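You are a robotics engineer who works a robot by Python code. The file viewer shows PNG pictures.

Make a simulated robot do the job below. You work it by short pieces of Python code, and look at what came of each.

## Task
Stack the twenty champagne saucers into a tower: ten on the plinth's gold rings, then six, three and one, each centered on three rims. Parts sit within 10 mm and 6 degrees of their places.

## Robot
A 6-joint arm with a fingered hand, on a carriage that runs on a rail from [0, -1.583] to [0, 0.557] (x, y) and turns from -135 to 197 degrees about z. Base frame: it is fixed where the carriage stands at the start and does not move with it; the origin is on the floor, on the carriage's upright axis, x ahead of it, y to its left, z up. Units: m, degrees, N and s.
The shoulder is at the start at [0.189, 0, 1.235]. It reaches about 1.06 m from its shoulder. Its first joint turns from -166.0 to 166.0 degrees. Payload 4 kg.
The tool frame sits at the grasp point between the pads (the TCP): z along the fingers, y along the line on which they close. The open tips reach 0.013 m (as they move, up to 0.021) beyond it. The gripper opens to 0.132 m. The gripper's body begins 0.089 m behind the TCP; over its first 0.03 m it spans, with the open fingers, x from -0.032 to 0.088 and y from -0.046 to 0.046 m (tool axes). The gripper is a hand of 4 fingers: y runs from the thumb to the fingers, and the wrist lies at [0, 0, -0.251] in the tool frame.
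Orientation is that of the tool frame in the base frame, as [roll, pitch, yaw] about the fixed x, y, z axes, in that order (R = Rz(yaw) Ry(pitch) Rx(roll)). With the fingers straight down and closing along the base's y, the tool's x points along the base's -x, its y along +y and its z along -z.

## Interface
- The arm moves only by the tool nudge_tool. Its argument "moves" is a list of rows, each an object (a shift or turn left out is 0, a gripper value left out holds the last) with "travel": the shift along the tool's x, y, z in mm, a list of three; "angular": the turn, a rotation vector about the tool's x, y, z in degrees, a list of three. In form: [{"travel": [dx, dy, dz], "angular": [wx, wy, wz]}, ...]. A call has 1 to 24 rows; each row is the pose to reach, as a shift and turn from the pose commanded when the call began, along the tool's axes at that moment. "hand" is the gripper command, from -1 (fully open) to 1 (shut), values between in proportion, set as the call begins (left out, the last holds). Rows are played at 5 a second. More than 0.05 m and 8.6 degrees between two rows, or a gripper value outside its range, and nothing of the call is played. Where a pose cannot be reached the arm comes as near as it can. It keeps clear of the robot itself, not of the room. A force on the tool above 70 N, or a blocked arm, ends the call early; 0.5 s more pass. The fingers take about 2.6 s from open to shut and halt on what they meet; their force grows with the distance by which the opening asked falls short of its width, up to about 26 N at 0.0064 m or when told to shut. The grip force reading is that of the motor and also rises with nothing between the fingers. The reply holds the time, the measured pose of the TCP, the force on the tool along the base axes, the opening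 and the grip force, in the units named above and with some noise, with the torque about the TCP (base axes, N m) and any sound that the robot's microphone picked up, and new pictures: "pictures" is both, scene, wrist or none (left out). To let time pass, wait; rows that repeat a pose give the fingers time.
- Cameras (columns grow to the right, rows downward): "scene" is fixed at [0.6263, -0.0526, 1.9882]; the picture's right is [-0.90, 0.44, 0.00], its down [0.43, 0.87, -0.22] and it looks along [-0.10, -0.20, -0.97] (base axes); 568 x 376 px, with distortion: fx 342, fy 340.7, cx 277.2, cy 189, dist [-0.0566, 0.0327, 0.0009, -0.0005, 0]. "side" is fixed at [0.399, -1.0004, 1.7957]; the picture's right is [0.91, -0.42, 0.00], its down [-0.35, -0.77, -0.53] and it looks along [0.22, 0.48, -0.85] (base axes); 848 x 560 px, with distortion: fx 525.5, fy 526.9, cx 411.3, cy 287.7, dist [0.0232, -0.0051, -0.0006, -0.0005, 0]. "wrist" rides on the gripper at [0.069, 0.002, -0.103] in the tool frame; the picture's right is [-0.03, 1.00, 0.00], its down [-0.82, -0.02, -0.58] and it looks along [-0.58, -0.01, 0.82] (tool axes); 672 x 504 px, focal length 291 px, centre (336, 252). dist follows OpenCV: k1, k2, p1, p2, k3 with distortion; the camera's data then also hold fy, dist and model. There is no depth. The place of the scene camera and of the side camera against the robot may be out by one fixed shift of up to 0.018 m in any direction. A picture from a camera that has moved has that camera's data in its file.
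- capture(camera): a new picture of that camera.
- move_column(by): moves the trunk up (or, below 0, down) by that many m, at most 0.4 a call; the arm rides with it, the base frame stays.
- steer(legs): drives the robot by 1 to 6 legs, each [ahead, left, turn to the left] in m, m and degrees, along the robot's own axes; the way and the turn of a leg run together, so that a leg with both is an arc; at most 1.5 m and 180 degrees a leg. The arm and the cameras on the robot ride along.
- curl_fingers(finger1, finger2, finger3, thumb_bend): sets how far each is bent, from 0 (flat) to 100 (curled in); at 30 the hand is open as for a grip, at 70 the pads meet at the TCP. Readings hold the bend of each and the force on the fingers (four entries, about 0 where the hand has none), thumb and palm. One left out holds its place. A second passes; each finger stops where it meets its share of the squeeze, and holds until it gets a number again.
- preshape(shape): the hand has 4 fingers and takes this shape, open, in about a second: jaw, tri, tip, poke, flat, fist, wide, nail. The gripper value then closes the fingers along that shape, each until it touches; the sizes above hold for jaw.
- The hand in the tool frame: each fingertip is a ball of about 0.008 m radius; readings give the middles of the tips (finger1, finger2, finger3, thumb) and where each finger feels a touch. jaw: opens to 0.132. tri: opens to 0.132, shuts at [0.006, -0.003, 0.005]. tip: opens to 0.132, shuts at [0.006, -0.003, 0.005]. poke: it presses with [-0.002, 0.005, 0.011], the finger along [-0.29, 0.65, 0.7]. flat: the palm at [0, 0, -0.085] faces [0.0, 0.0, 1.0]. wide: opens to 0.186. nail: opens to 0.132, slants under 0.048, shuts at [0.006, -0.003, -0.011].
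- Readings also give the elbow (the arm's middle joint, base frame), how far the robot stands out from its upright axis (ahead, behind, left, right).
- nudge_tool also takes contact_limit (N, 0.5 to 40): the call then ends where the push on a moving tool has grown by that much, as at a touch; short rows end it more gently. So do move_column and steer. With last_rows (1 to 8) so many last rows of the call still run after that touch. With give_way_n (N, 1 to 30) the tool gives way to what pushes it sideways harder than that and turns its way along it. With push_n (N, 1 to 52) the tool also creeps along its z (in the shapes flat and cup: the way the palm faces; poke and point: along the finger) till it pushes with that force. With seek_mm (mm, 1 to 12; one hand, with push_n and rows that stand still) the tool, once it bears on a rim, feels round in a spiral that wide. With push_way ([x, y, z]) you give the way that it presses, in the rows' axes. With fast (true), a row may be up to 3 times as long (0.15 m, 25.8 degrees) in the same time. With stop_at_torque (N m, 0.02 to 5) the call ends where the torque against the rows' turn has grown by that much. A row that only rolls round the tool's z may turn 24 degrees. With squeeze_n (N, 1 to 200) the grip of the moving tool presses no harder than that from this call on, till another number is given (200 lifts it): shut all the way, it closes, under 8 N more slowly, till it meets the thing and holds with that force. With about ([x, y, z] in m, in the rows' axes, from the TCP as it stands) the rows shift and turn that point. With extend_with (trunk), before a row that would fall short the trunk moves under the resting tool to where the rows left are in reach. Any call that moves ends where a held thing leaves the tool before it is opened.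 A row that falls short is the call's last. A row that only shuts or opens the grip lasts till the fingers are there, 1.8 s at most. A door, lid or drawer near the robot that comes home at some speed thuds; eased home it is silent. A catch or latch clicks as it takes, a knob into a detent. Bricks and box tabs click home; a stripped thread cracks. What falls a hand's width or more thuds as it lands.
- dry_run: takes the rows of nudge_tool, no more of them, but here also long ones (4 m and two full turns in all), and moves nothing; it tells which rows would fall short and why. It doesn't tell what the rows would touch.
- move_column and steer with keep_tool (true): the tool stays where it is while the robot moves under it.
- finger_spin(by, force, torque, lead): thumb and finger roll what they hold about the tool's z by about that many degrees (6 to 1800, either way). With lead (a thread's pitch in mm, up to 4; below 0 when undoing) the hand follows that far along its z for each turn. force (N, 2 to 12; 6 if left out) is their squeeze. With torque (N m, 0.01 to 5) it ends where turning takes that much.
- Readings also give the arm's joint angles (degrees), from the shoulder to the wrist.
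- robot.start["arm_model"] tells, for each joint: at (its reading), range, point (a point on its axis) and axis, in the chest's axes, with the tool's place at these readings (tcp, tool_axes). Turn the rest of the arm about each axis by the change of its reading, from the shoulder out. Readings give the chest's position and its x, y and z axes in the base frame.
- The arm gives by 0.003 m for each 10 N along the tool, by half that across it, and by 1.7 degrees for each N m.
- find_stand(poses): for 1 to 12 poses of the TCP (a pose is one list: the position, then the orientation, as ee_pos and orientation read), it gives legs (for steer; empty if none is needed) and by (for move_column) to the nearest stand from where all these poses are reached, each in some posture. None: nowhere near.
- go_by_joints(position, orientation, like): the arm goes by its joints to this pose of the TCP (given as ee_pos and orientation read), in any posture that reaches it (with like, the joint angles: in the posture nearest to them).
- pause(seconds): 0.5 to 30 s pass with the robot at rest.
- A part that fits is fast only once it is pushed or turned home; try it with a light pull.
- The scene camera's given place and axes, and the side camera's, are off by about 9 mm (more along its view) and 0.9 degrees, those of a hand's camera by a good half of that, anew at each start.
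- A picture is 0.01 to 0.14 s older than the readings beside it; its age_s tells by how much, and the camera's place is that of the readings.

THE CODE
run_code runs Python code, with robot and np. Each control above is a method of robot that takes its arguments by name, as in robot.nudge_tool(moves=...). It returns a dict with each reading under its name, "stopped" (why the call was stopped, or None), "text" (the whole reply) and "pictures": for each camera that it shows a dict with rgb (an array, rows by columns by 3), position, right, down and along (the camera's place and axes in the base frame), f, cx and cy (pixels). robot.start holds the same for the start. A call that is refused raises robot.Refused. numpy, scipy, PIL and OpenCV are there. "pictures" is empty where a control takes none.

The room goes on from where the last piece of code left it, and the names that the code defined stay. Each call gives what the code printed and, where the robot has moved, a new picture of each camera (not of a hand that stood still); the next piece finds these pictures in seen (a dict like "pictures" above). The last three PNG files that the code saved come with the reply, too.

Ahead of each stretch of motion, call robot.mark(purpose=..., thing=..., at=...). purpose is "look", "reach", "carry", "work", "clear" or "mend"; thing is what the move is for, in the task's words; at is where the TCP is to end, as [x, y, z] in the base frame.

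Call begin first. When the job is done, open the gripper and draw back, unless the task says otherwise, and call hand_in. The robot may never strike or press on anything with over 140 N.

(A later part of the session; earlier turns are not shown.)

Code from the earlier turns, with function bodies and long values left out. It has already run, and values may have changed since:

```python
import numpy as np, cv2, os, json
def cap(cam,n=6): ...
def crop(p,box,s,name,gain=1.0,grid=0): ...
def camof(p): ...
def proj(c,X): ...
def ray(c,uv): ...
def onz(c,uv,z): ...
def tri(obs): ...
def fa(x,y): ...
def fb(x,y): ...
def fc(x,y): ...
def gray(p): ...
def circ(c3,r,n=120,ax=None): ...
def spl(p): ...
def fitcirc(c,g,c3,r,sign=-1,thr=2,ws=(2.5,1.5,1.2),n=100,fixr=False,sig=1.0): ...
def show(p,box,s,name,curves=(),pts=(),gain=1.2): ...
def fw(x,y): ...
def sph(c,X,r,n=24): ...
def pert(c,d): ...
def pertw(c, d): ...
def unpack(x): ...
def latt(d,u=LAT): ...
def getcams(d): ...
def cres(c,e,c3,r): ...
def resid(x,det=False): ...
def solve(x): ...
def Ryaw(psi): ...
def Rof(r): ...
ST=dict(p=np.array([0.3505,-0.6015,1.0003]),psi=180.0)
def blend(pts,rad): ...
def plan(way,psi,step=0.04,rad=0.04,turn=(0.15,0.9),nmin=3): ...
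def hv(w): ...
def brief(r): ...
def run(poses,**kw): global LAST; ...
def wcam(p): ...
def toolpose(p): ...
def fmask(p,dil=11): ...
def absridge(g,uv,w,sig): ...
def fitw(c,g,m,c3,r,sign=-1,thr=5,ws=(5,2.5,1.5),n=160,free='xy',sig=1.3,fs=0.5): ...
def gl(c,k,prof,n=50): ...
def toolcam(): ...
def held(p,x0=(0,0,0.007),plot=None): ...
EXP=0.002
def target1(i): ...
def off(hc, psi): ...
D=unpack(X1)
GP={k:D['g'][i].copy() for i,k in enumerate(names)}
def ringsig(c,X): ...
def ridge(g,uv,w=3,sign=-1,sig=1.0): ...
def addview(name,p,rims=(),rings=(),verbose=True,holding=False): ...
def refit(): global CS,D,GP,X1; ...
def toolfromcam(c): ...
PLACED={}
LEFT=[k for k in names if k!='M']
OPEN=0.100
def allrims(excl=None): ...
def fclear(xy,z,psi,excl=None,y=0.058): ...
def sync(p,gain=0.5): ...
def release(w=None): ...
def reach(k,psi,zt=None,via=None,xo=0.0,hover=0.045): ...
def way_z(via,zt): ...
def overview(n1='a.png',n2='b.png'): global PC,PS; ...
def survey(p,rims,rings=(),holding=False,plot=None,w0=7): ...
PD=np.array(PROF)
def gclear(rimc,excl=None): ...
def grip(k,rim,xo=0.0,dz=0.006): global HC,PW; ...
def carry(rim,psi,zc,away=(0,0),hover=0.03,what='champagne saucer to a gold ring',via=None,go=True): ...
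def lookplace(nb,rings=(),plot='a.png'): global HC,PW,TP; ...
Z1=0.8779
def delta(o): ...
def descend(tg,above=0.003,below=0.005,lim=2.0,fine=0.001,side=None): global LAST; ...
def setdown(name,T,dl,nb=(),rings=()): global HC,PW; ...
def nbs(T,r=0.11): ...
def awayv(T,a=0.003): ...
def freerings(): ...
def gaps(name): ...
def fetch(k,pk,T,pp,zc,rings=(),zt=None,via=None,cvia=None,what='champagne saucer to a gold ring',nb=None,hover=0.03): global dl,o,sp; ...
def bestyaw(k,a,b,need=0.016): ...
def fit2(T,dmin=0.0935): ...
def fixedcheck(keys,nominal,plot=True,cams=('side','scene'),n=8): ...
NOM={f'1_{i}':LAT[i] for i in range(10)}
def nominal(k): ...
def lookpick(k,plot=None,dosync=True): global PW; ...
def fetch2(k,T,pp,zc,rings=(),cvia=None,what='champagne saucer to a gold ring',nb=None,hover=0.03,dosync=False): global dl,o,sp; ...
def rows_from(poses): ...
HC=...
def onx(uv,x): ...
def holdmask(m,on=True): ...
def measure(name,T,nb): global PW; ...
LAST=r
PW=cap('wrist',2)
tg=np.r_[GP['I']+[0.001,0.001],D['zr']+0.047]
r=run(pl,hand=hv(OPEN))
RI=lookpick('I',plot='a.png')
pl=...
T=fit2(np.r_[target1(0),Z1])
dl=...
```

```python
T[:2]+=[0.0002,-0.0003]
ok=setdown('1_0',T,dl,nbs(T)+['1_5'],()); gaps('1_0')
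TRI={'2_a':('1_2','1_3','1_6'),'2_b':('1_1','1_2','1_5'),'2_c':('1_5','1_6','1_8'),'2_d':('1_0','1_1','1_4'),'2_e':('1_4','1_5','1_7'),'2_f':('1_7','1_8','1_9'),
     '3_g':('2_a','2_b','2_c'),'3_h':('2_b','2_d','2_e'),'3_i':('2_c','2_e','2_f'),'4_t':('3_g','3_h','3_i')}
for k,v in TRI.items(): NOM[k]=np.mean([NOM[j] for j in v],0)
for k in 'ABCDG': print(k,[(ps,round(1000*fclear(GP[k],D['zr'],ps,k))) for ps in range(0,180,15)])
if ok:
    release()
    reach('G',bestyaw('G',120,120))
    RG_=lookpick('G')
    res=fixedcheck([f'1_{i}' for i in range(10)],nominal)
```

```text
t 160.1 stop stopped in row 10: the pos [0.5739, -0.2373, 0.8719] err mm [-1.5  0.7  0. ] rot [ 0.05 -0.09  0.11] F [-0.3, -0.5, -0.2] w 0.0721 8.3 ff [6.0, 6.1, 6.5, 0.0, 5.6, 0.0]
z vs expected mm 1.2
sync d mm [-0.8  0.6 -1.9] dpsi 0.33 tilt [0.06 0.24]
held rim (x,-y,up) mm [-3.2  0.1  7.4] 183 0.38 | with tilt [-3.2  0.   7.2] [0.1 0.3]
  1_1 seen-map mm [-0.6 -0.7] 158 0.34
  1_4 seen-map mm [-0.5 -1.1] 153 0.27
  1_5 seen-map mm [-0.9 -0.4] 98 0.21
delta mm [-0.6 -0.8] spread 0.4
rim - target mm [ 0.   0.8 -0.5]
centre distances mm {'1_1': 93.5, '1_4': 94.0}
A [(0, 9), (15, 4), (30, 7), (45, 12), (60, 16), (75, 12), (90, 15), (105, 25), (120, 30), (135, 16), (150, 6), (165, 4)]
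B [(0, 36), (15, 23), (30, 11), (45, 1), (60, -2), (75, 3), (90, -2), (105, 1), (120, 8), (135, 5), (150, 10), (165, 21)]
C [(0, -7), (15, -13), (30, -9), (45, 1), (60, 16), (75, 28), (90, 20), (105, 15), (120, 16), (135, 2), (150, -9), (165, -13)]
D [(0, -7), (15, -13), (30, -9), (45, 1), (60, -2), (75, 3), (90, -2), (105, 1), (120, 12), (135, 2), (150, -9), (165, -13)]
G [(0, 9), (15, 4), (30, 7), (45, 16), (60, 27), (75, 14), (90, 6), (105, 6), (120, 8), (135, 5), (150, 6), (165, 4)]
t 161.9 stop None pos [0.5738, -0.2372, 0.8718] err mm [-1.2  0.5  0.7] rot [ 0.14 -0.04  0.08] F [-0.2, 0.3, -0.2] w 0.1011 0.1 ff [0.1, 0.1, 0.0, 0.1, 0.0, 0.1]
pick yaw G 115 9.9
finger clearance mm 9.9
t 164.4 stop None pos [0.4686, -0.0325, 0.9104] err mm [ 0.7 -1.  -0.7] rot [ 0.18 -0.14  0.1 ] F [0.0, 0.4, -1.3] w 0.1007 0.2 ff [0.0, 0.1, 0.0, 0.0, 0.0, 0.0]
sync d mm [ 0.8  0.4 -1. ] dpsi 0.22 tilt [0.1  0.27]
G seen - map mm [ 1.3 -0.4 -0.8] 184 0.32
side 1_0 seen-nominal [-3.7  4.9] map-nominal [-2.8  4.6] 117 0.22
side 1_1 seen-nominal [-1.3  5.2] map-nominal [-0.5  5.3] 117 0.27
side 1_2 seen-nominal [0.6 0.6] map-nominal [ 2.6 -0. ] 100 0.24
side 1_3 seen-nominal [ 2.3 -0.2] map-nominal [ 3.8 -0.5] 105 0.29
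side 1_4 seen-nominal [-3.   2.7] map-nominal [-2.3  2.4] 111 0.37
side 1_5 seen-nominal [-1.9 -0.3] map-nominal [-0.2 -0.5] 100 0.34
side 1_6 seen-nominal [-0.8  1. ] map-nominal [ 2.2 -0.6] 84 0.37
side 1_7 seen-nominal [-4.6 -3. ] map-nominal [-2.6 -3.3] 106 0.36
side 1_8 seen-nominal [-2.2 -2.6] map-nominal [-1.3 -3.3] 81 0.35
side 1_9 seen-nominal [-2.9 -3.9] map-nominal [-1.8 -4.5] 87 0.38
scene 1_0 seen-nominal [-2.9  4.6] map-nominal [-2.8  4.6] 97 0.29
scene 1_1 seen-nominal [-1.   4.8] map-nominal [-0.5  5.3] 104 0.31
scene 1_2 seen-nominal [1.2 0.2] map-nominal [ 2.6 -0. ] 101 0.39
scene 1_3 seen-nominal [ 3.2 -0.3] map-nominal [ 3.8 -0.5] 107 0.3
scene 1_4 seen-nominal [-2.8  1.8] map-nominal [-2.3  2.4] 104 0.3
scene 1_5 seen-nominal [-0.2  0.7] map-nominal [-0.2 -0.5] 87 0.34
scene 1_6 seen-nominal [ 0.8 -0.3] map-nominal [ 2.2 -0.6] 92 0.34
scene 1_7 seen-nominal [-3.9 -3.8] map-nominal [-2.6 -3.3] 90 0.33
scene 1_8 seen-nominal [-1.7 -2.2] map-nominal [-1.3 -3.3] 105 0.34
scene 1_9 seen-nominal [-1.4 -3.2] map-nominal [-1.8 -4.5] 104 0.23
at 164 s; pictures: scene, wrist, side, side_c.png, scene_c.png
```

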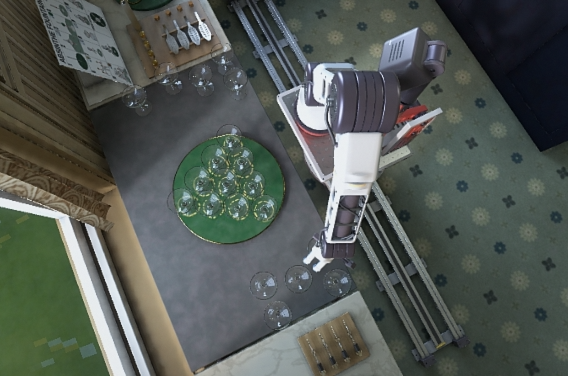

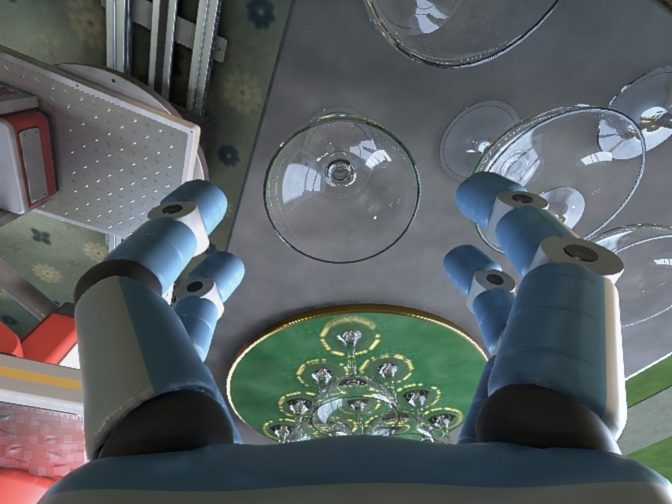

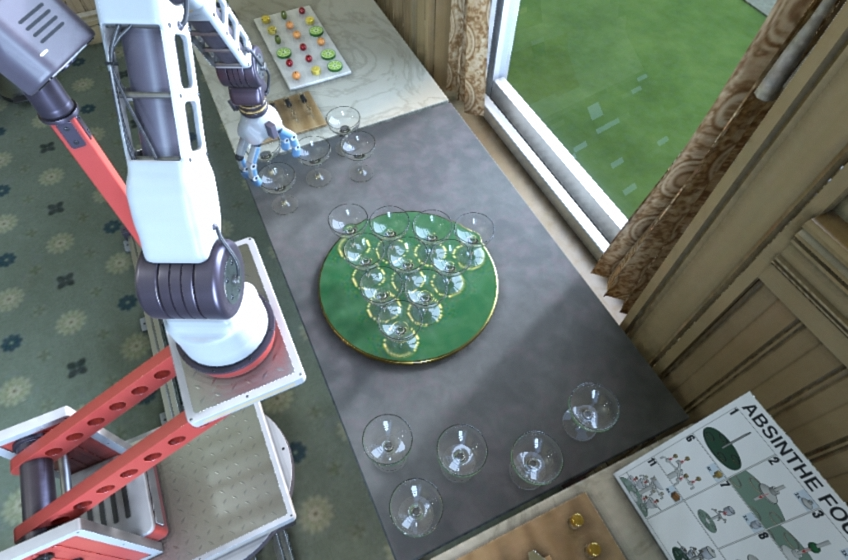

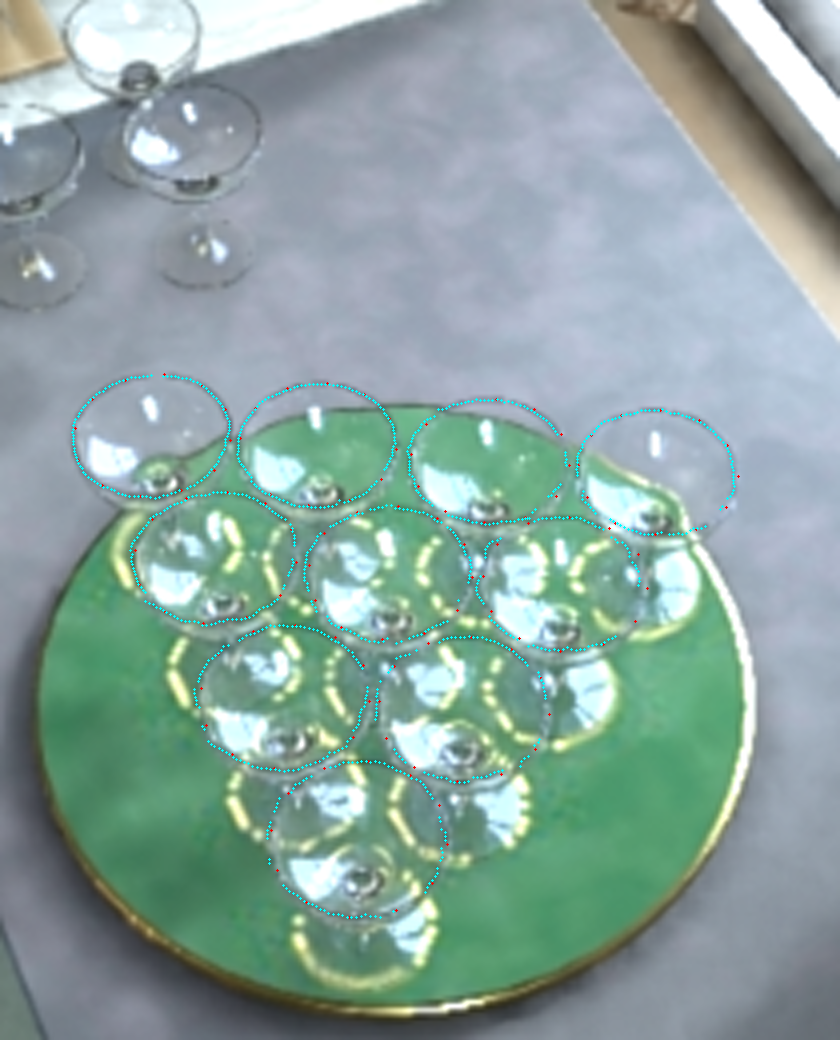

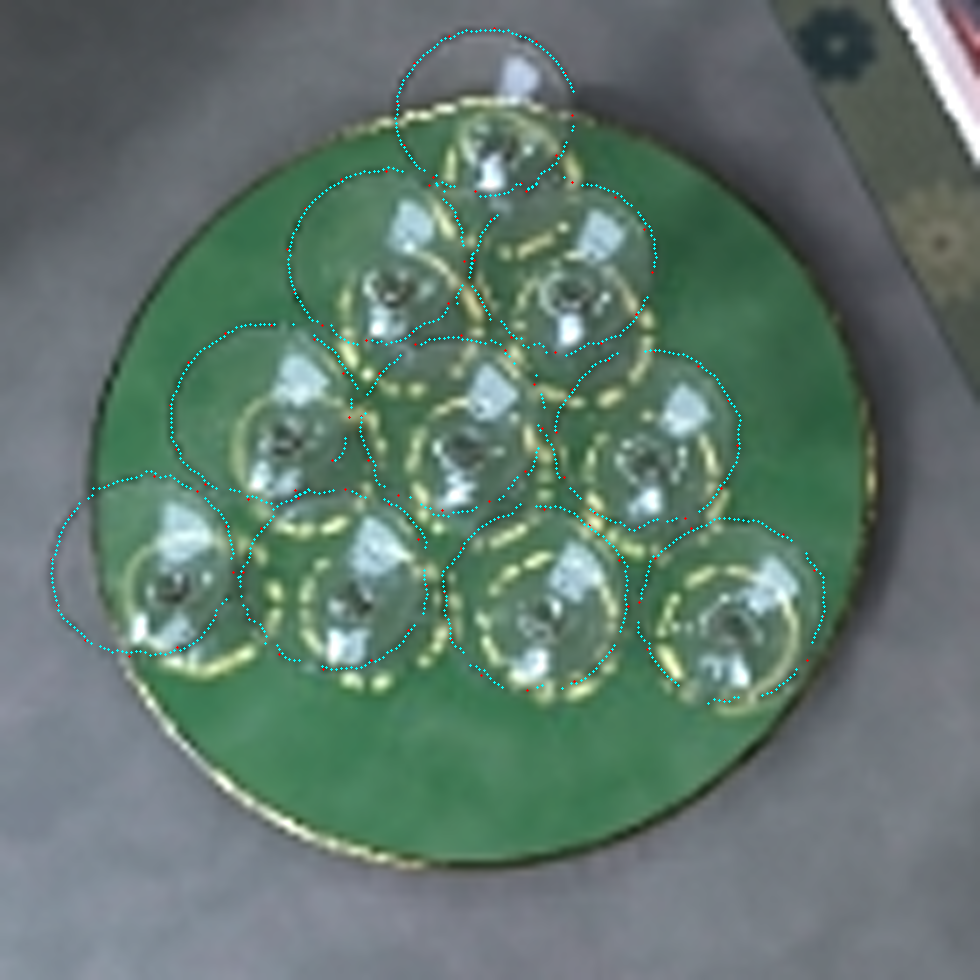

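```python
HS=[(sx*0.018,sy*y,z,0.012) for sx in(-1,1) for sy in(-1,1) for y,z in((0.058,-0.005),(0.063,0.017),(0.064,0.045),(0.048,0.07))]+\
   [(0,0.025,0.11,0.04),(0,-0.025,0.11,0.04),(0.075,0,0.108,0.024),(0.05,0,0.13,0.02),(-0.055,0,0.12,0.025),(0,0,0.16,0.055),(0,0,0.24,0.075)]
HS=np.array(HS)
def hclear(p,psi,excl=()):
    a=np.radians(psi);X=p+np.c_[HS[:,0]*np.cos(a)-HS[:,1]*np.sin(a),HS[:,0]*np.sin(a)+HS[:,1]*np.cos(a),HS[:,2]];m=1
    dd=np.linspace(0,0.105,22);rr=np.interp(dd,PD[:,0],PD[:,1])
    rims=[np.r_[GP[k],D['zr']] for k in LEFT if k not in excl]+[v for k,v in PLACED.items() if k not in excl]
    for q in rims:
        h=np.linalg.norm(X[:,:2]-q[:2],axis=1)
        d=np.hypot(np.maximum(0,h[:,None]-rr[None]),X[:,2:3]-(q[2]-dd)[None]).min(1)-HS[:,3]; m=min(m,d.min())
    return m
def dense(pl):
    P=np.array([np.r_[ST['p'],ST['psi']]]+[np.r_[q[0],q[1]] for q in pl]); return np.concatenate([np.linspace(a,b,4) for a,b in zip(P[:-1],P[1:])])
def midmask(P): return (np.linalg.norm(P[:,:2]-P[0,:2],axis=1)>0.02)&(np.linalg.norm(P[:,:2]-P[-1,:2],axis=1)>0.02)
def reach(k,psi,hover=0.045,go=True):
    p0=ST['p'].copy(); tg=np.r_[GP[k],D['zr']+hover]; zt=p0[2]+0.062
    for fr in (0.3,0.4,0.5,0.6,0.7,0.85):
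        mid=p0+(tg-p0)*fr; way=[np.r_[p0[:2],zt],np.r_[mid[:2],zt],np.r_[tg[:2],tg[2]+0.035],tg]
        Lp=sum(np.linalg.norm(b-a) for a,b in zip([p0]+way[:-1],way))
        pl=plan(way,psi,step=0.046,rad=[0.028,0.1,0.04],turn=(0.055/Lp,0.97)); P=dense(pl); mm=midmask(P)
        cl=np.array([hclear(q[:3],q[3]) for q in P[mm]])
        if cl.min()>0.028: break
    print('rows',len(pl),'fr',fr,'hand clearance on the way mm',round(cl.min()*1000),'finger clearance at grip',round(1000*fclear(tg[:2],D['zr'],psi,k),1),'hand at grip',round(1000*hclear(np.r_[tg[:2],0.86],psi,(k,))))
    t=robot.dry_run(moves=rows_from(pl))['text']; assert t.startswith('every row'),t
    assert cl.min()>0.022
    if not go: return pl
    robot.mark(purpose='reach',thing='champagne saucer',at=[*tg[:2].round(3).tolist(),0.86])
    return run(pl,hand=hv(OPEN))
def carry2(rim,psi,hover=0.03,what='champagne saucer onto three rims',go=True):
    tg=rim-off(HC,psi); hp=tg+np.r_[awayv(rim),hover]; p0=ST['p'].copy(); best=None
    for zc in (hp[2]+0.018,tg[2]+0.106+0.028):
        for z0 in (p0[2]+0.05,p0[2]+0.135,zc):
            for fr in (0.6,0.5,0.4,0.3,0.15):
                z0=min(z0,zc); mid=p0+(hp-p0)*fr
                way=[np.r_[p0[:2],z0],np.r_[mid[:2],zc],np.r_[hp[:2],zc],hp]
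                seg=[np.linalg.norm(b-a) for a,b in zip([p0]+way[:-1],way)];Lp=sum(seg)
                try: pl=plan(way,psi,step=0.042,rad=[0.04,0.1,0.04],turn=(0.045/Lp,1-0.02/Lp))
                except AssertionError: continue
                P=dense(pl);mm=midmask(P)
                cl=np.array([gclear(q[:3]+off(HC,q[3])) for q in P])
                far=(np.linalg.norm(P[:,:2]-P[0,:2],axis=1)>0.02)&(np.linalg.norm(P[:,:2]-P[-1,:2],axis=1)>0.03)
                if cl.min()>0.010 and cl[far].min()>0.023:
                    ch=min(hclear(q[:3],q[3]) for q in P[mm])
                    if ch>0.022: best=pl;break
            if best: break
        if best: break
    assert best,'no path'
    print('rows',len(pl),'z0',round(z0,3),'zc',round(zc,3),'fr',fr,'saucer clearance mm',round(cl.min()*1000),round(cl[far].min()*1000),'hand',round(ch*1000),'| fingers at place',round(1000*fclear(tg[:2],rim[2],psi),1))
    t=robot.dry_run(moves=rows_from(pl))['text']; assert t.startswith('every row'),t
    if not go: return pl
    robot.mark(purpose='carry',thing=what,at=tg.round(3).tolist())
    return run(pl)
HGL=0.106
def target(k):
    z=np.mean([PLACED[j][2] for j in TRI[k]])+HGL
    cen=np.mean([PLACED[j][:2] for j in TRI[k]],0); e=latt(dict(D,ls=D['ls']+EXP),NOM[k])[0]
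    T=fit2(np.r_[0.4*cen+0.6*e,z])
    print(k,'target - nominal',((T[:2]-nominal(k))*1000).round(1),'- centre of three',((T[:2]-cen)*1000).round(1)); return T
def near(T,r=0.2):
    return [k for k,q in PLACED.items() if q[2]>T[2]-0.12 and np.linalg.norm(q[:2]-T[:2])<r]
if RG_ is not None and grip('G',RG_):
    T=target('2_d')
    carry2(T,120,hover=0.02)
    o=lookplace(near(T)); dl,sp=delta(o)
```

```text
t 165.7 stop None pos [0.4701, -0.0313, 0.8607] err mm [1.2 0.7 1.1] rot [ 0.22 -0.01  0.09] F [-0.2, 0.4, 0.5] w 0.1007 0.0 ff [0.1, 0.0, 0.0, 0.0, 0.0, 0.1]
t 167.6 stop None pos [0.4701, -0.0314, 0.8606] err mm [1.2 0.6 1. ] rot [ 0.27 -0.1   0.09] F [-0.5, -0.4, 0.4] w 0.0763 7.8 ff [3.1, 3.1, 3.1, 0.0, 3.2, 0.0]
held rim (x,-y,up) mm [-2.4  1.4  6.2] 188 0.41 | with tilt [-2.5  1.4  5.9] [-0.   0.5]
grip ok True
2_d target - nominal [-1.4  2.8] - centre of three [ 0.4 -1.3]
rows 13 z0 0.91 zc 1.016 fr 0.5 saucer clearance mm 21 26 hand 46 | fingers at place 1000
t 170.6 stop None pos [0.6055, -0.2849, 0.9995] err mm [ 0.9 -0.7  1.8] rot [ 0.09  0.05 -0.5 ] F [0.0, -0.4, -1.0] w 0.0748 7.8 ff [6.3, 6.5, 6.3, 0.0, 6.3, 0.0]
sync d mm [-0.2  0.9 -0.2] dpsi -0.48 tilt [0.14 0.21]
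held rim (x,-y,up) mm [-2.4  1.3  6.4] 163 0.36 | with tilt [-2.5  1.2  6. ] [0.1 0.6]
  1_2 not fitted
  1_6 seen-map mm [-2.5  0.6] 134 0.18
  1_5 not fitted
  1_8 seen-map mm [-1.6  1.1] 137 0.34
  1_7 not fitted
  1_1 seen-map mm [-1.7 -1.2] 60 0.34
  1_4 seen-map mm [-0.3 -0.5] 58 0.28
  1_0 seen-map mm [-0.6 -0.1] 127 0.47
delta mm [-1.4  0.2] spread 1.5
at 171 s; pictures: scene, wrist, side, a.png
```

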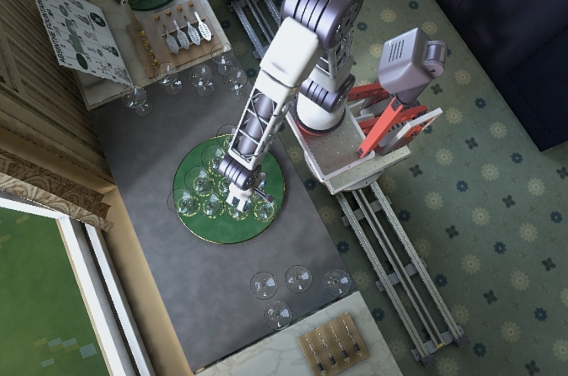

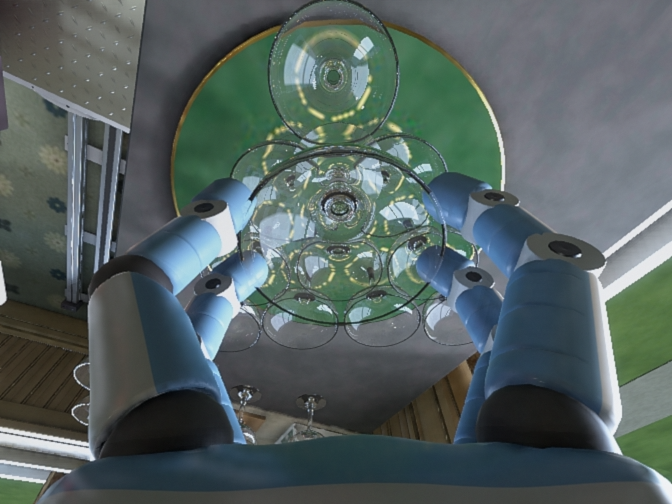

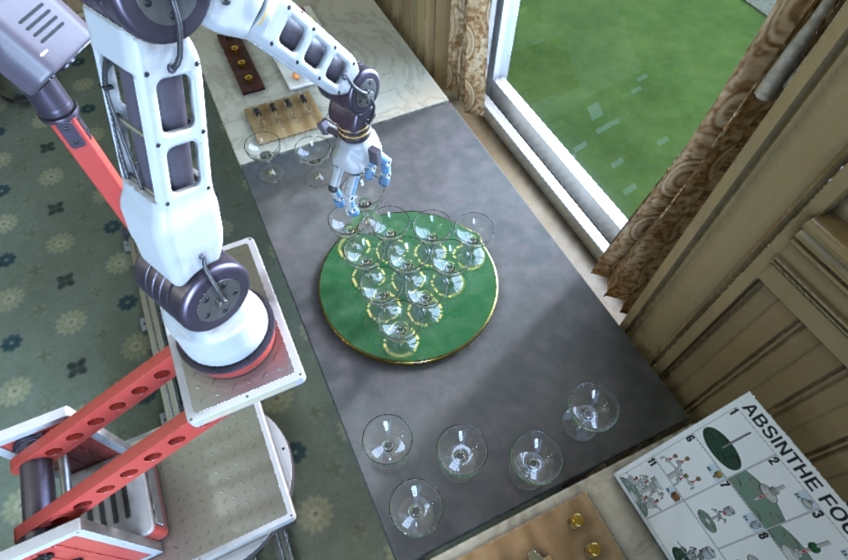

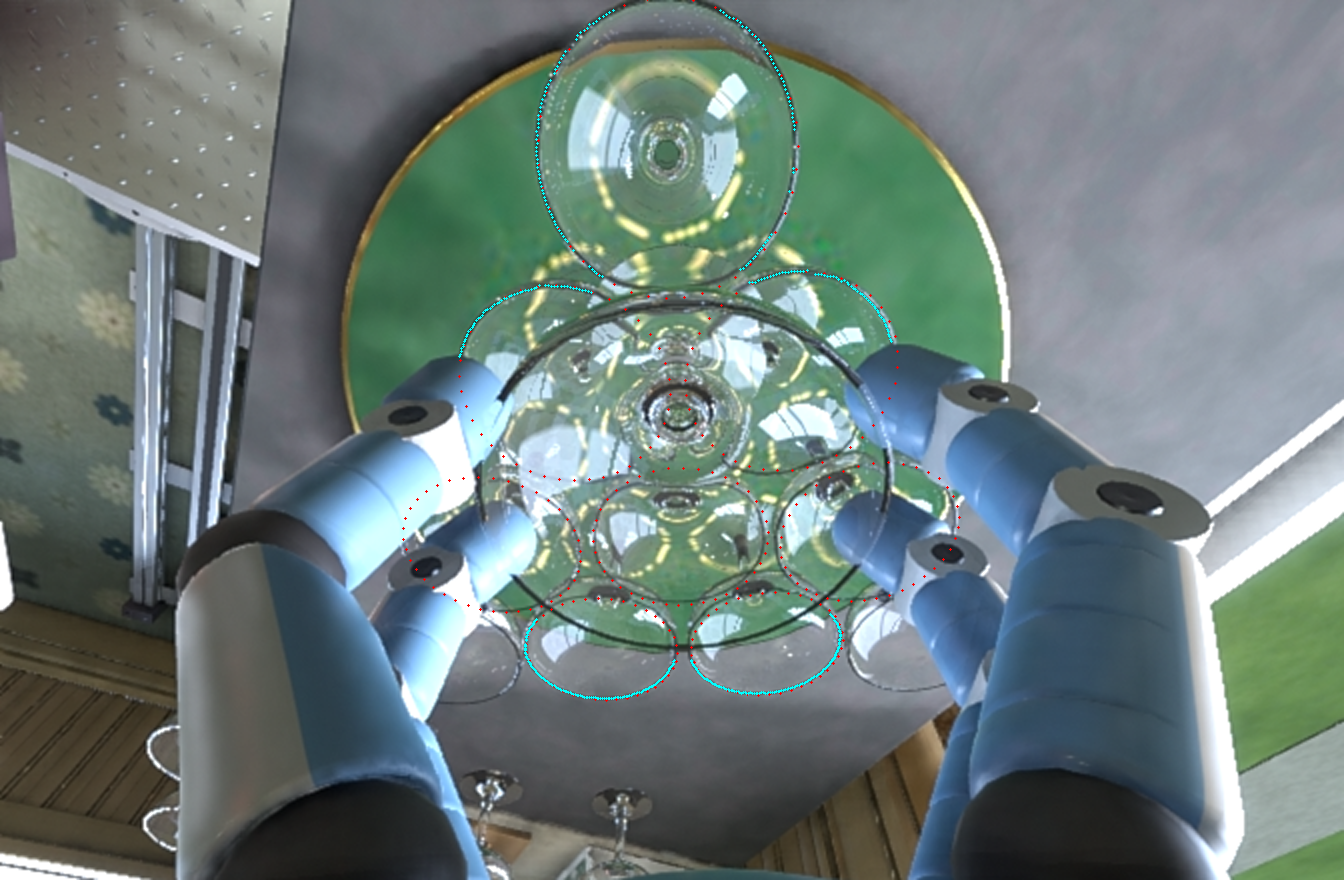

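```python
def setdown2(name,T,dl,nb,above=0.003):
    global PW
    tg=T+np.r_[dl,0]-off(HC,ST['psi'])
    ok=descend(tg,above=above,below=0.005,lim=1.5,fine=0.0007)
    PW=cap('wrist',3); tp,tR=sync(PW,0.4); hc,ht=held(PW,x0=HC)
    o=survey(PW,{k:PLACED[k] for k in nb},(),holding=True,w0=5)
    d2=delta(o)[0] if o else dl
    a=np.degrees(np.arctan2(tR[1,0],tR[0,0])); q=tp+off(hc,a); q[:2]-=d2
    cen=np.mean([PLACED[j][:2] for j in TRI[name]],0)
    print('rim - target mm',((q-T)*1000).round(1),'- nominal',((q[:2]-nominal(name))*1000).round(1),'- centre of three',((q[:2]-cen)*1000).round(1))
    PLACED[name]=np.r_[q[:2],T[2]]; gaps(name)
    return ok and np.linalg.norm(q[:2]-T[:2])<0.003 and np.abs(ht[3:]).max()<np.radians(2)
dl,sp=delta({k:o[k] for k in TRI['2_d']})
ok=setdown2('2_d',T,dl,TRI['2_d']); print(ok)
```

```text
delta mm [-0.8 -0.5] spread 0.9
t 173.2 stop stopped in row 10: the pos [0.6047, -0.2844, 0.9788] err mm [1.  0.4 0. ] rot [ 0.14 -0.04  0.14] F [-0.4, -0.3, -0.6] w 0.0747 8.2 ff [6.3, 6.5, 6.4, 0.0, 6.2, 0.0]
z vs expected mm 1.3
sync d mm [ 0.5  0.1 -0.5] dpsi 0.37 tilt [0.06 0.15]
held rim (x,-y,up) mm [-2.5  1.2  6.4] 167 0.4 | with tilt [-2.6  1.2  6. ] [0.2 0.6]
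  1_0 seen-map mm [-0.6  0.2] 136 0.36
  1_1 seen-map mm [-0.7 -1.2] 51 0.36
  1_4 seen-map mm [-0.3 -1.3] 48 0.28
delta mm [-0.6 -0.4] spread 0.9
rim - target mm [ 0.4 -0.   0.8] - nominal [-1.1  2.8] - centre of three [ 0.8 -1.3]
centre distances mm {}
True
at 173 s; pictures: scene, wrist, side
```

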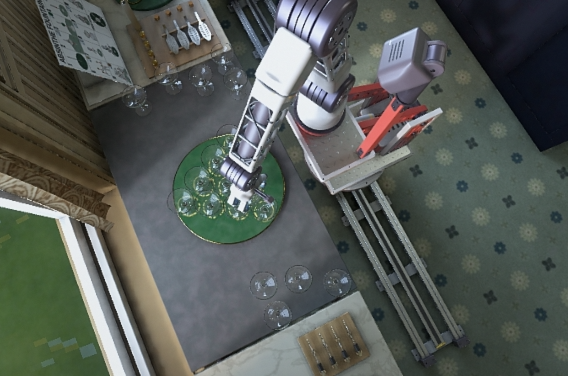

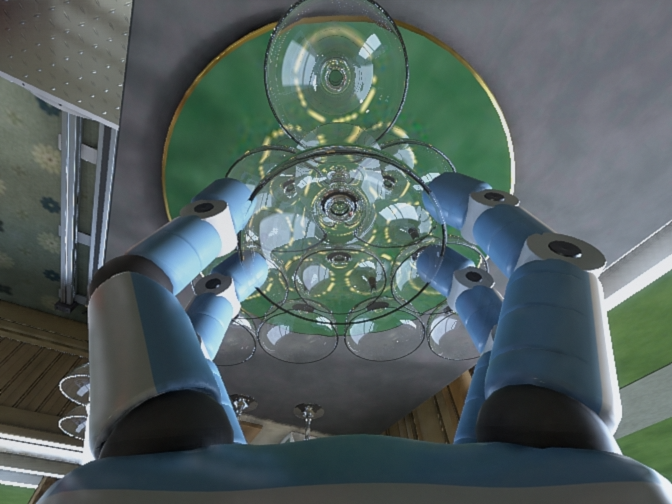

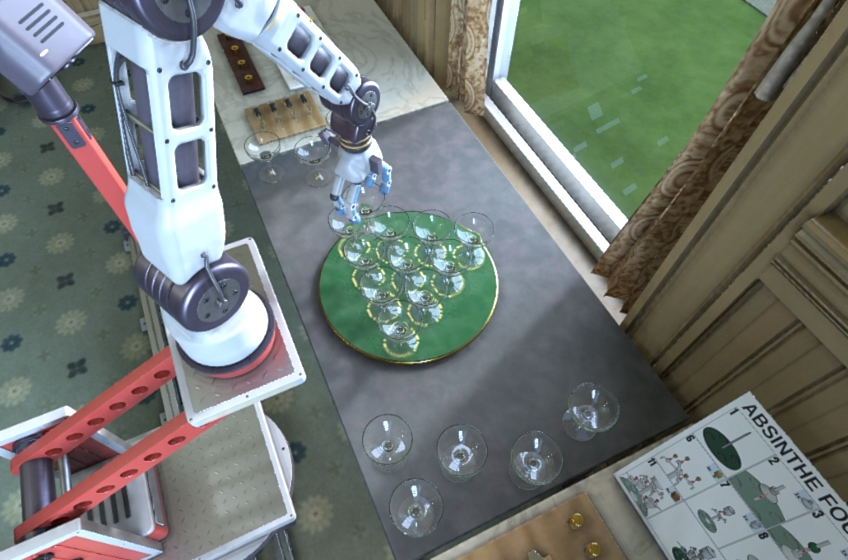

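```python
def letgo(name):
    global PW
    r=release(); PW=cap('wrist',3); hc,ht=held(PW,x0=HC)
    d=hc-HC; print('moved on release mm',(d*1000).round(1))
    PLACED[name][:2]+=off(d,ST['psi'])[:2]
    return np.linalg.norm(d)<0.004 and np.abs(ht[3:]).max()<np.radians(2) and max(r['finger forces'])<0.4
def fetchT(k,pk,name,pp):
    global o,dl,sp,T
    reach(k,pk)
    R=lookpick(k)
    if R is None or not grip(k,R): return False
    T=target(name); carry2(T,pp,hover=0.028 if nbs(T) else 0.02)
    o=lookplace(nbs(T)+list(TRI[name]))
    oo={j:f for j,f in o.items() if j in nbs(T)} or o
    dl,sp=delta(oo)
    return sp<0.002 and np.linalg.norm(dl)<0.005
PLACED['2_d'][2]+=0.0006; HGL=0.1066
if letgo('2_d'):
    print(fetchT('A',bestyaw('A',120,150),'2_b',150))
```

```text
t 174.7 stop None pos [0.6048, -0.2844, 0.9788] err mm [0.9 0.3 0.2] rot [ 0.05 -0.09 -0.01] F [0.5, -0.2, 0.7] w 0.0993 0.2 ff [0.0, 0.1, 0.0, 0.0, 0.0, 0.1]
held rim (x,-y,up) mm [-2.9  1.5  6.2] 215 0.32 | with tilt [-2.9  1.5  6.1] [0.1 0. ]
moved on release mm [-0.5  0.2 -0.3]
pick yaw A 135 52.5
rows 15 fr 0.3 hand clearance on the way mm 37 finger clearance at grip 52.5 hand at grip 54
t 178.2 stop None pos [0.4687, 0.0869, 0.9095] err mm [ 0.4 -1.8 -1.6] rot [-0.    0.14  0.1 ] F [-0.2, 1.1, -0.4] w 0.0994 0.1 ff [0.0, 0.0, 0.0, 0.0, 0.1, 0.0]
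sync d mm [-0.9  0.1 -0.9] dpsi 0.07 tilt [-0.13  0.07]
A seen - map mm [-0.1 -0.4  0. ] 195 0.4
t 179.3 stop None pos [0.4693, 0.0868, 0.8616] err mm [ 0.8 -1.5  1.2] rot [-0.14  0.14  0.07] F [0.5, -0.7, 0.4] w 0.0994 0.0 ff [0.1, 0.0, 0.0, 0.0, 0.0, 0.0]
t 181.3 stop None pos [0.4693, 0.0873, 0.862] err mm [ 0.8 -1.   1.6] rot [-0.    0.14  0.07] F [0.3, 1.2, 0.0] w 0.0768 8.0 ff [2.4, 2.2, 2.4, 0.1, 1.8, 0.0]
held rim (x,-y,up) mm [-0.7  0.5  4.9] 161 0.39 | with tilt [-0.8  0.4  4.6] [0.2 0.7]
grip ok False
False
at 181 s; pictures: scene, wrist, side
```

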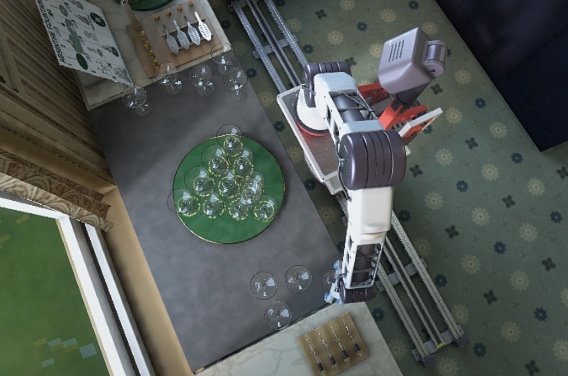

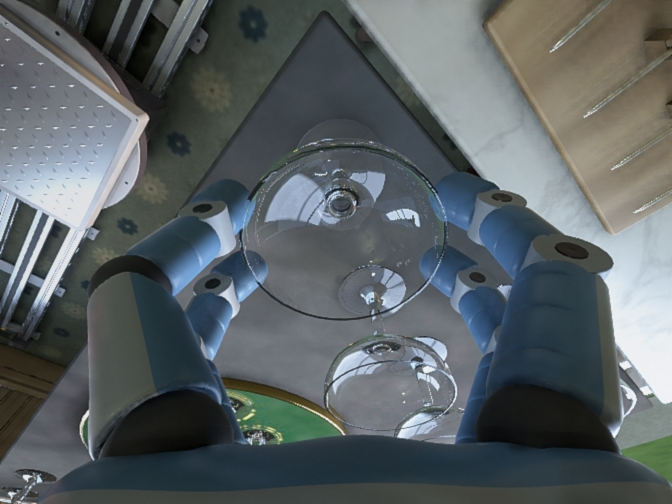

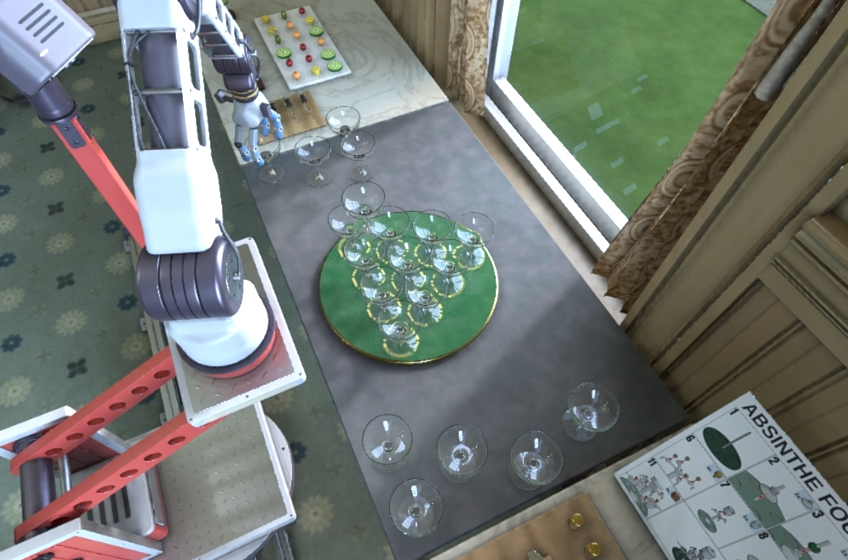

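```python
def firm(r):
    global LAST
    if min(np.array(r['finger forces'])[[0,1,2,4]])<4:
        r=robot.pause(seconds=0.5); LAST=r; brief(r)
    return min(np.array(r['finger forces'])[[0,1,2,4]])>3.5 and 0.066<r['grip_width']<0.083
def grip(k,rim,xo=0.0,dz=0.0065):
    global HC,PW
    tg=np.r_[rim[:2]-xo*Ryaw(ST['psi'])[:2,0],rim[2]-dz]
    run(plan([tg],ST['psi'],step=0.022,nmin=4))
    r=run([(ST['p'].copy(),ST['psi'])],hand=1,squeeze_n=8); ok=firm(r)
    PW=cap('wrist',2); HC,ht=held(PW,x0=(xo,0,dz)); LEFT.remove(k)
    print('grip ok',ok); return ok
def bring(name,pp):
    global o,dl,sp,T
    T=target(name); carry2(T,pp,hover=0.028 if nbs(T) else 0.02)
    o=lookplace(nbs(T)+list(TRI[name]))
    oo={j:f for j,f in o.items() if j in nbs(T)} or o
    dl,sp=delta(oo)
    return sp<0.002 and np.linalg.norm(dl)<0.005
def fetchT(k,pk,name,pp):
    reach(k,pk)
    R=lookpick(k)
    if R is None or not grip(k,R): return False
    return bring(name,pp)
if firm(LAST):
    PW=cap('wrist',2); HC,ht=held(PW,x0=HC)
    print(bring('2_b',150))
```

```text
t 181.8 stop None pos [0.4693, 0.0872, 0.8617] err mm [ 0.8 -1.1  1.3] rot [-0.    0.14  0.07] F [-0.2, -0.3, 0.1] w 0.073 7.8 ff [6.2, 6.0, 5.9, 0.0, 6.0, 0.0]
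held rim (x,-y,up) mm [-0.5  0.8  5.4] 157 0.43 | with tilt [-0.6  0.6  5. ] [0.4 0.6]
2_b target - nominal [0.6 1.2] - centre of three [-0.  -0.4]
rows 21 z0 0.91 zc 1.113 fr 0.15 saucer clearance mm 13 25 hand 95 | fingers at place 31.8
Traceback (most recent call last):
  File "code52", line 28, in <module>
    print(bring('2_b',150))
          ~~~~~^^^^^^^^^^^
  File "code52", line 16, in bring
    T=target(name); carry2(T,pp,hover=0.028 if nbs(T) else 0.02)
                    ~~~~~~^^^^^^^^^^^^^^^^^^^^^^^^^^^^^^^^^^^^^^
  File "code49", line 50, in carry2
    t=robot.dry_run(moves=rows_from(pl))['text']; assert t.startswith('every row'),t
                                                         ~~~~~~~~~~~~^^^^^^^^^^^^^
AssertionError: would fall short: row 5, 6, 7, 8, 9, 10, 11, 12, 13, 14, 15 (row 5: the arm would meet the robot's body; short by 0.009 m and 0.0 degrees; another posture of the arm reaches the last pose; with extend_with the robot looks for a place from which the rows are in reach)
fingertips at the last pose, as now bent (base frame): [[0.695, -0.289, 1.002], [0.726, -0.307, 1.002], [0.681, -0.385, 1.002], [0.65, -0.365, 1.002]]
at 182 s; pictures: scene, wrist, side
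```

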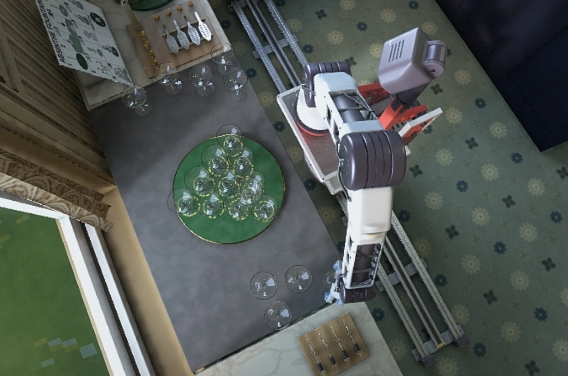

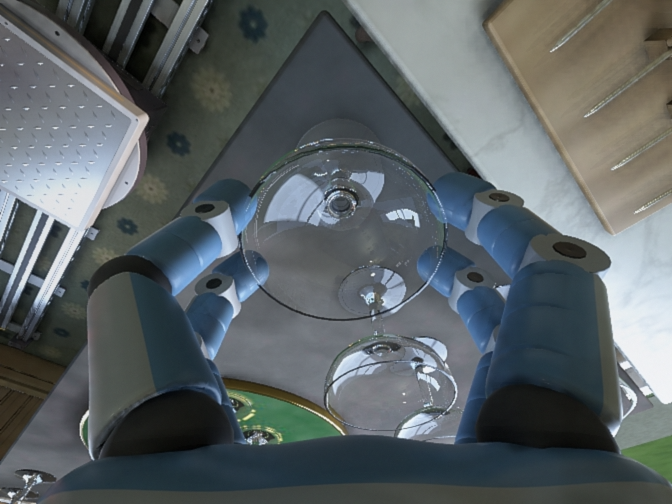

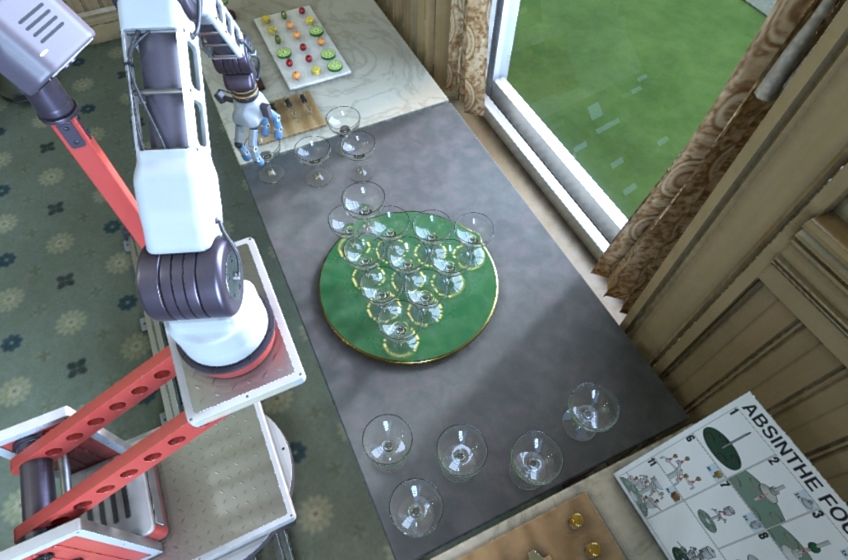

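```python
def dr(way,psi):
    return robot.dry_run(moves=rows_from([(np.array(w,float),psi) for w in way]))['text'].split('\n')[0]
print(LAST['joint angles'],LAST['chest position'])
p0=ST['p']
print(dr([p0+[0,0,z] for z in np.arange(0.02,0.3,0.02)],135))
for xy in ([0.53,-0.05],[0.6,-0.15],[0.7,-0.2],[0.686,-0.335],[0.606,-0.382],[0.606,-0.47],[0.66,-0.382],[0.632,-0.43],[0.632,-0.335]):
    way=[p0+[0,0,0.03],[*xy,0.89]]+[[*xy,z] for z in np.arange(0.95,1.26,0.03)]
    print(xy,dr(way,135)[:160])
print(np.arange(0.95,1.26,0.03))
```

```text
[-69.3, 43.4, 0.0, 101.2, 0.3, 35.4, 24.2] [0.2703, -0.4473, 1.1161]
would fall short: row 7, 8, 9, 10, 11, 12, 13, 14 (row 7: the arm would meet the robot's body; short by 0.014 m and 0.0 degrees; the last pose is in reach with the trunk moved by 0.1 m; with extend_with the robot looks for a place from which the rows are in reach)
[0.53, -0.05] every row is in reach
[0.6, -0.15] every row is in reach
[0.7, -0.2] every row is in reach
[0.686, -0.335] every row is in reach
[0.606, -0.382] every row is in reach
[0.606, -0.47] every row is in reach
[0.66, -0.382] every row is in reach
[0.632, -0.43] every row is in reach
[0.632, -0.335] every row is in reach
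[0.95 0.98 1.01 1.04 1.07 1.1  1.13 1.16 1.19 1.22 1.25]
at 182 s; pictures: scene, wrist, side
```

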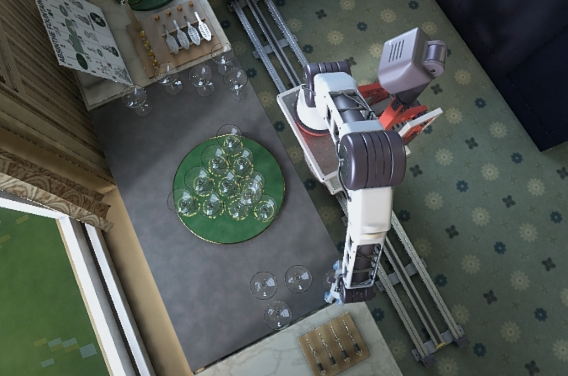

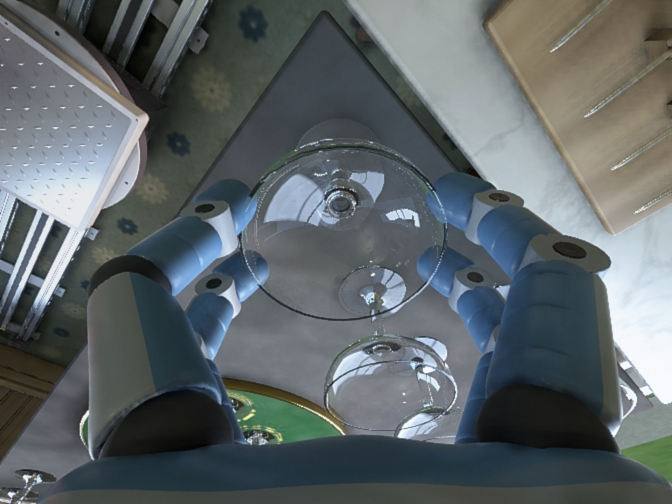

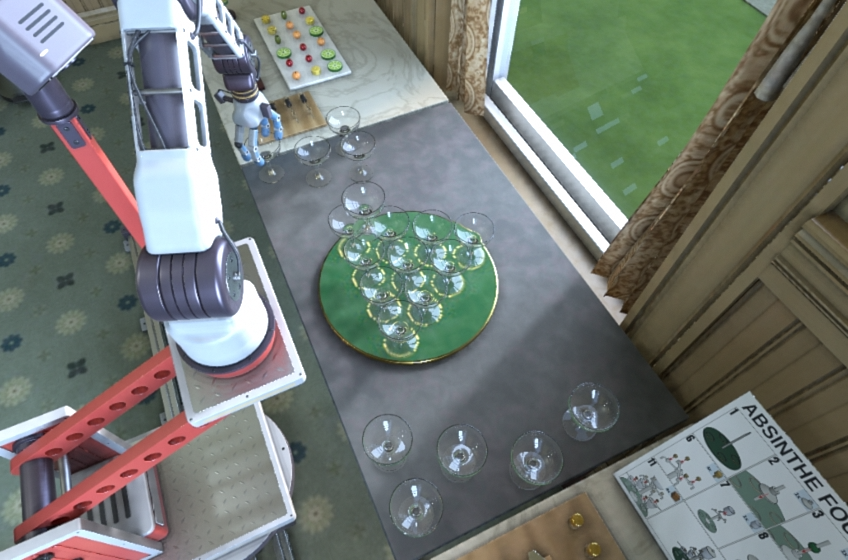

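```python
DD=np.linspace(0,0.105,22);RR=np.interp(DD,PD[:,0],PD[:,1])
_h=np.arange(0,0.2001,0.001);_z=np.arange(-0.16,0.1601,0.001)
_d=np.linspace(0,0.105,43);_r=np.interp(_d,PD[:,0],PD[:,1])
GT=np.array([[np.hypot((z-_d)[:,None]+_d[None],np.maximum(0,h-_r[:,None]-_r[None])).min() for z in _z] for h in _h])
def gcl(R):
    Q=np.array(allrims()); h=np.linalg.norm(R[:,None,:2]-Q[None,:,:2],axis=2); z=R[:,None,2]-Q[None,:,2]
    return GT[np.clip(np.round(h*1000),0,200).astype(int),np.clip(np.round(z*1000+160),0,320).astype(int)].min(1)
def carry2(rim,psi,hover=0.03,what='champagne saucer onto three rims',go=True):
    tg=rim-off(HC,psi); hp=tg+np.r_[awayv(rim),hover]; p0=ST['p'].copy(); cands=[]
    v=(hp-p0)[:2]; nrm=np.array([-v[1],v[0]])/np.linalg.norm(v)
    for zc in (hp[2]+0.022,tg[2]+0.106+0.032,tg[2]+0.106+0.045):
      for z0 in sorted({p0[2]+0.05,p0[2]+0.09,min(zc,p0[2]+0.145)}):
        for fr in (0.25,0.4,0.55,0.7):
          for la in (0,-0.04,0.04,-0.08,0.08,-0.12,0.12):
            mid=p0[:2]+v*fr+nrm*la
            way=[np.r_[p0[:2],z0],np.r_[mid,zc],np.r_[hp[:2],zc],hp]
            seg=[np.linalg.norm(b-a) for a,b in zip([p0]+way[:-1],way)];Lp=sum(seg)
            try: pl=plan(way,psi,step=0.042,rad=[0.05,0.14,0.04],turn=(0.045/Lp,1-0.02/Lp))
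            except AssertionError: continue
            P=dense(pl); cl=gcl(P[:,:3]+[0,0,HC[2]])
            far=(np.linalg.norm(P[:,:2]-P[0,:2],axis=1)>0.02)&(np.linalg.norm(P[:,:2]-P[-1,:2],axis=1)>0.03)
            if cl.min()>0.010 and cl[far].min()>0.025: cands.append((np.linalg.norm(np.diff(P[:,:3],axis=0),axis=1).sum()-0.5*min(cl[far].min(),0.04),pl,(z0,zc,fr,la),cl.min(),cl[far].min()))
    cands.sort(key=lambda c:c[0]); print(len(cands),'candidates')
    for Lc,pl,par,c1,c2 in cands[:60]:
        P=dense(pl); ch=min(hclear(q[:3],q[3]) for q in P[midmask(P)][::2])
        if ch<0.022: continue
        t=robot.dry_run(moves=rows_from(pl))['text']
        if t.startswith('every row'): break
    else: raise RuntimeError('no path')
    print('rows',len(pl),np.round(par,3),'saucer clearance mm',round(c1*1000),round(c2*1000),'hand',round(ch*1000),'| fingers at place',round(1000*fclear(tg[:2],rim[2],psi),1))
    if not go: return pl
    robot.mark(purpose='carry',thing=what,at=tg.round(3).tolist())
    return run(pl)
T=target('2_b'); pl=carry2(T,150,hover=0.028,go=False)
for q in pl: print(q[0].round(3),round(q[1]),round(1000*gcl(q[0][None]+[0,0,HC[2]])[0]))
```

```text
2_b target - nominal [0.6 1.2] - centre of three [-0.  -0.4]
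89 candidates
rows 21 [0.95  1.117 0.25  0.04 ] saucer clearance mm 12 28 hand 104 | fingers at place 31.8
[0.469 0.088 0.866] 135 38
[0.469 0.088 0.884] 135 41
[0.469 0.088 0.914] 135 53
[0.476 0.081 0.954] 136 39
[0.49  0.067 0.99 ] 137 31
[0.508 0.05  1.024] 137 55
[0.527 0.031 1.056] 138 55
[0.546 0.004 1.081] 139 55
[ 0.564 -0.028  1.099] 141 55
[ 0.582 -0.064  1.111] 142 55
[ 0.598 -0.102  1.116] 143 71
[ 0.614 -0.141  1.117] 144 60
[ 0.629 -0.179  1.117] 145 45
[ 0.644 -0.218  1.117] 146 33
[ 0.659 -0.257  1.117] 147 33
[ 0.674 -0.296  1.117] 148 33
[ 0.687 -0.33   1.101] 149 21
[ 0.689 -0.335  1.061] 149 19
[ 0.689 -0.335  1.031] 150 28
[ 0.689 -0.335  1.013] 150 16
[ 0.689 -0.335  1.007] 150 12
at 182 s; pictures: scene, wrist, side
```

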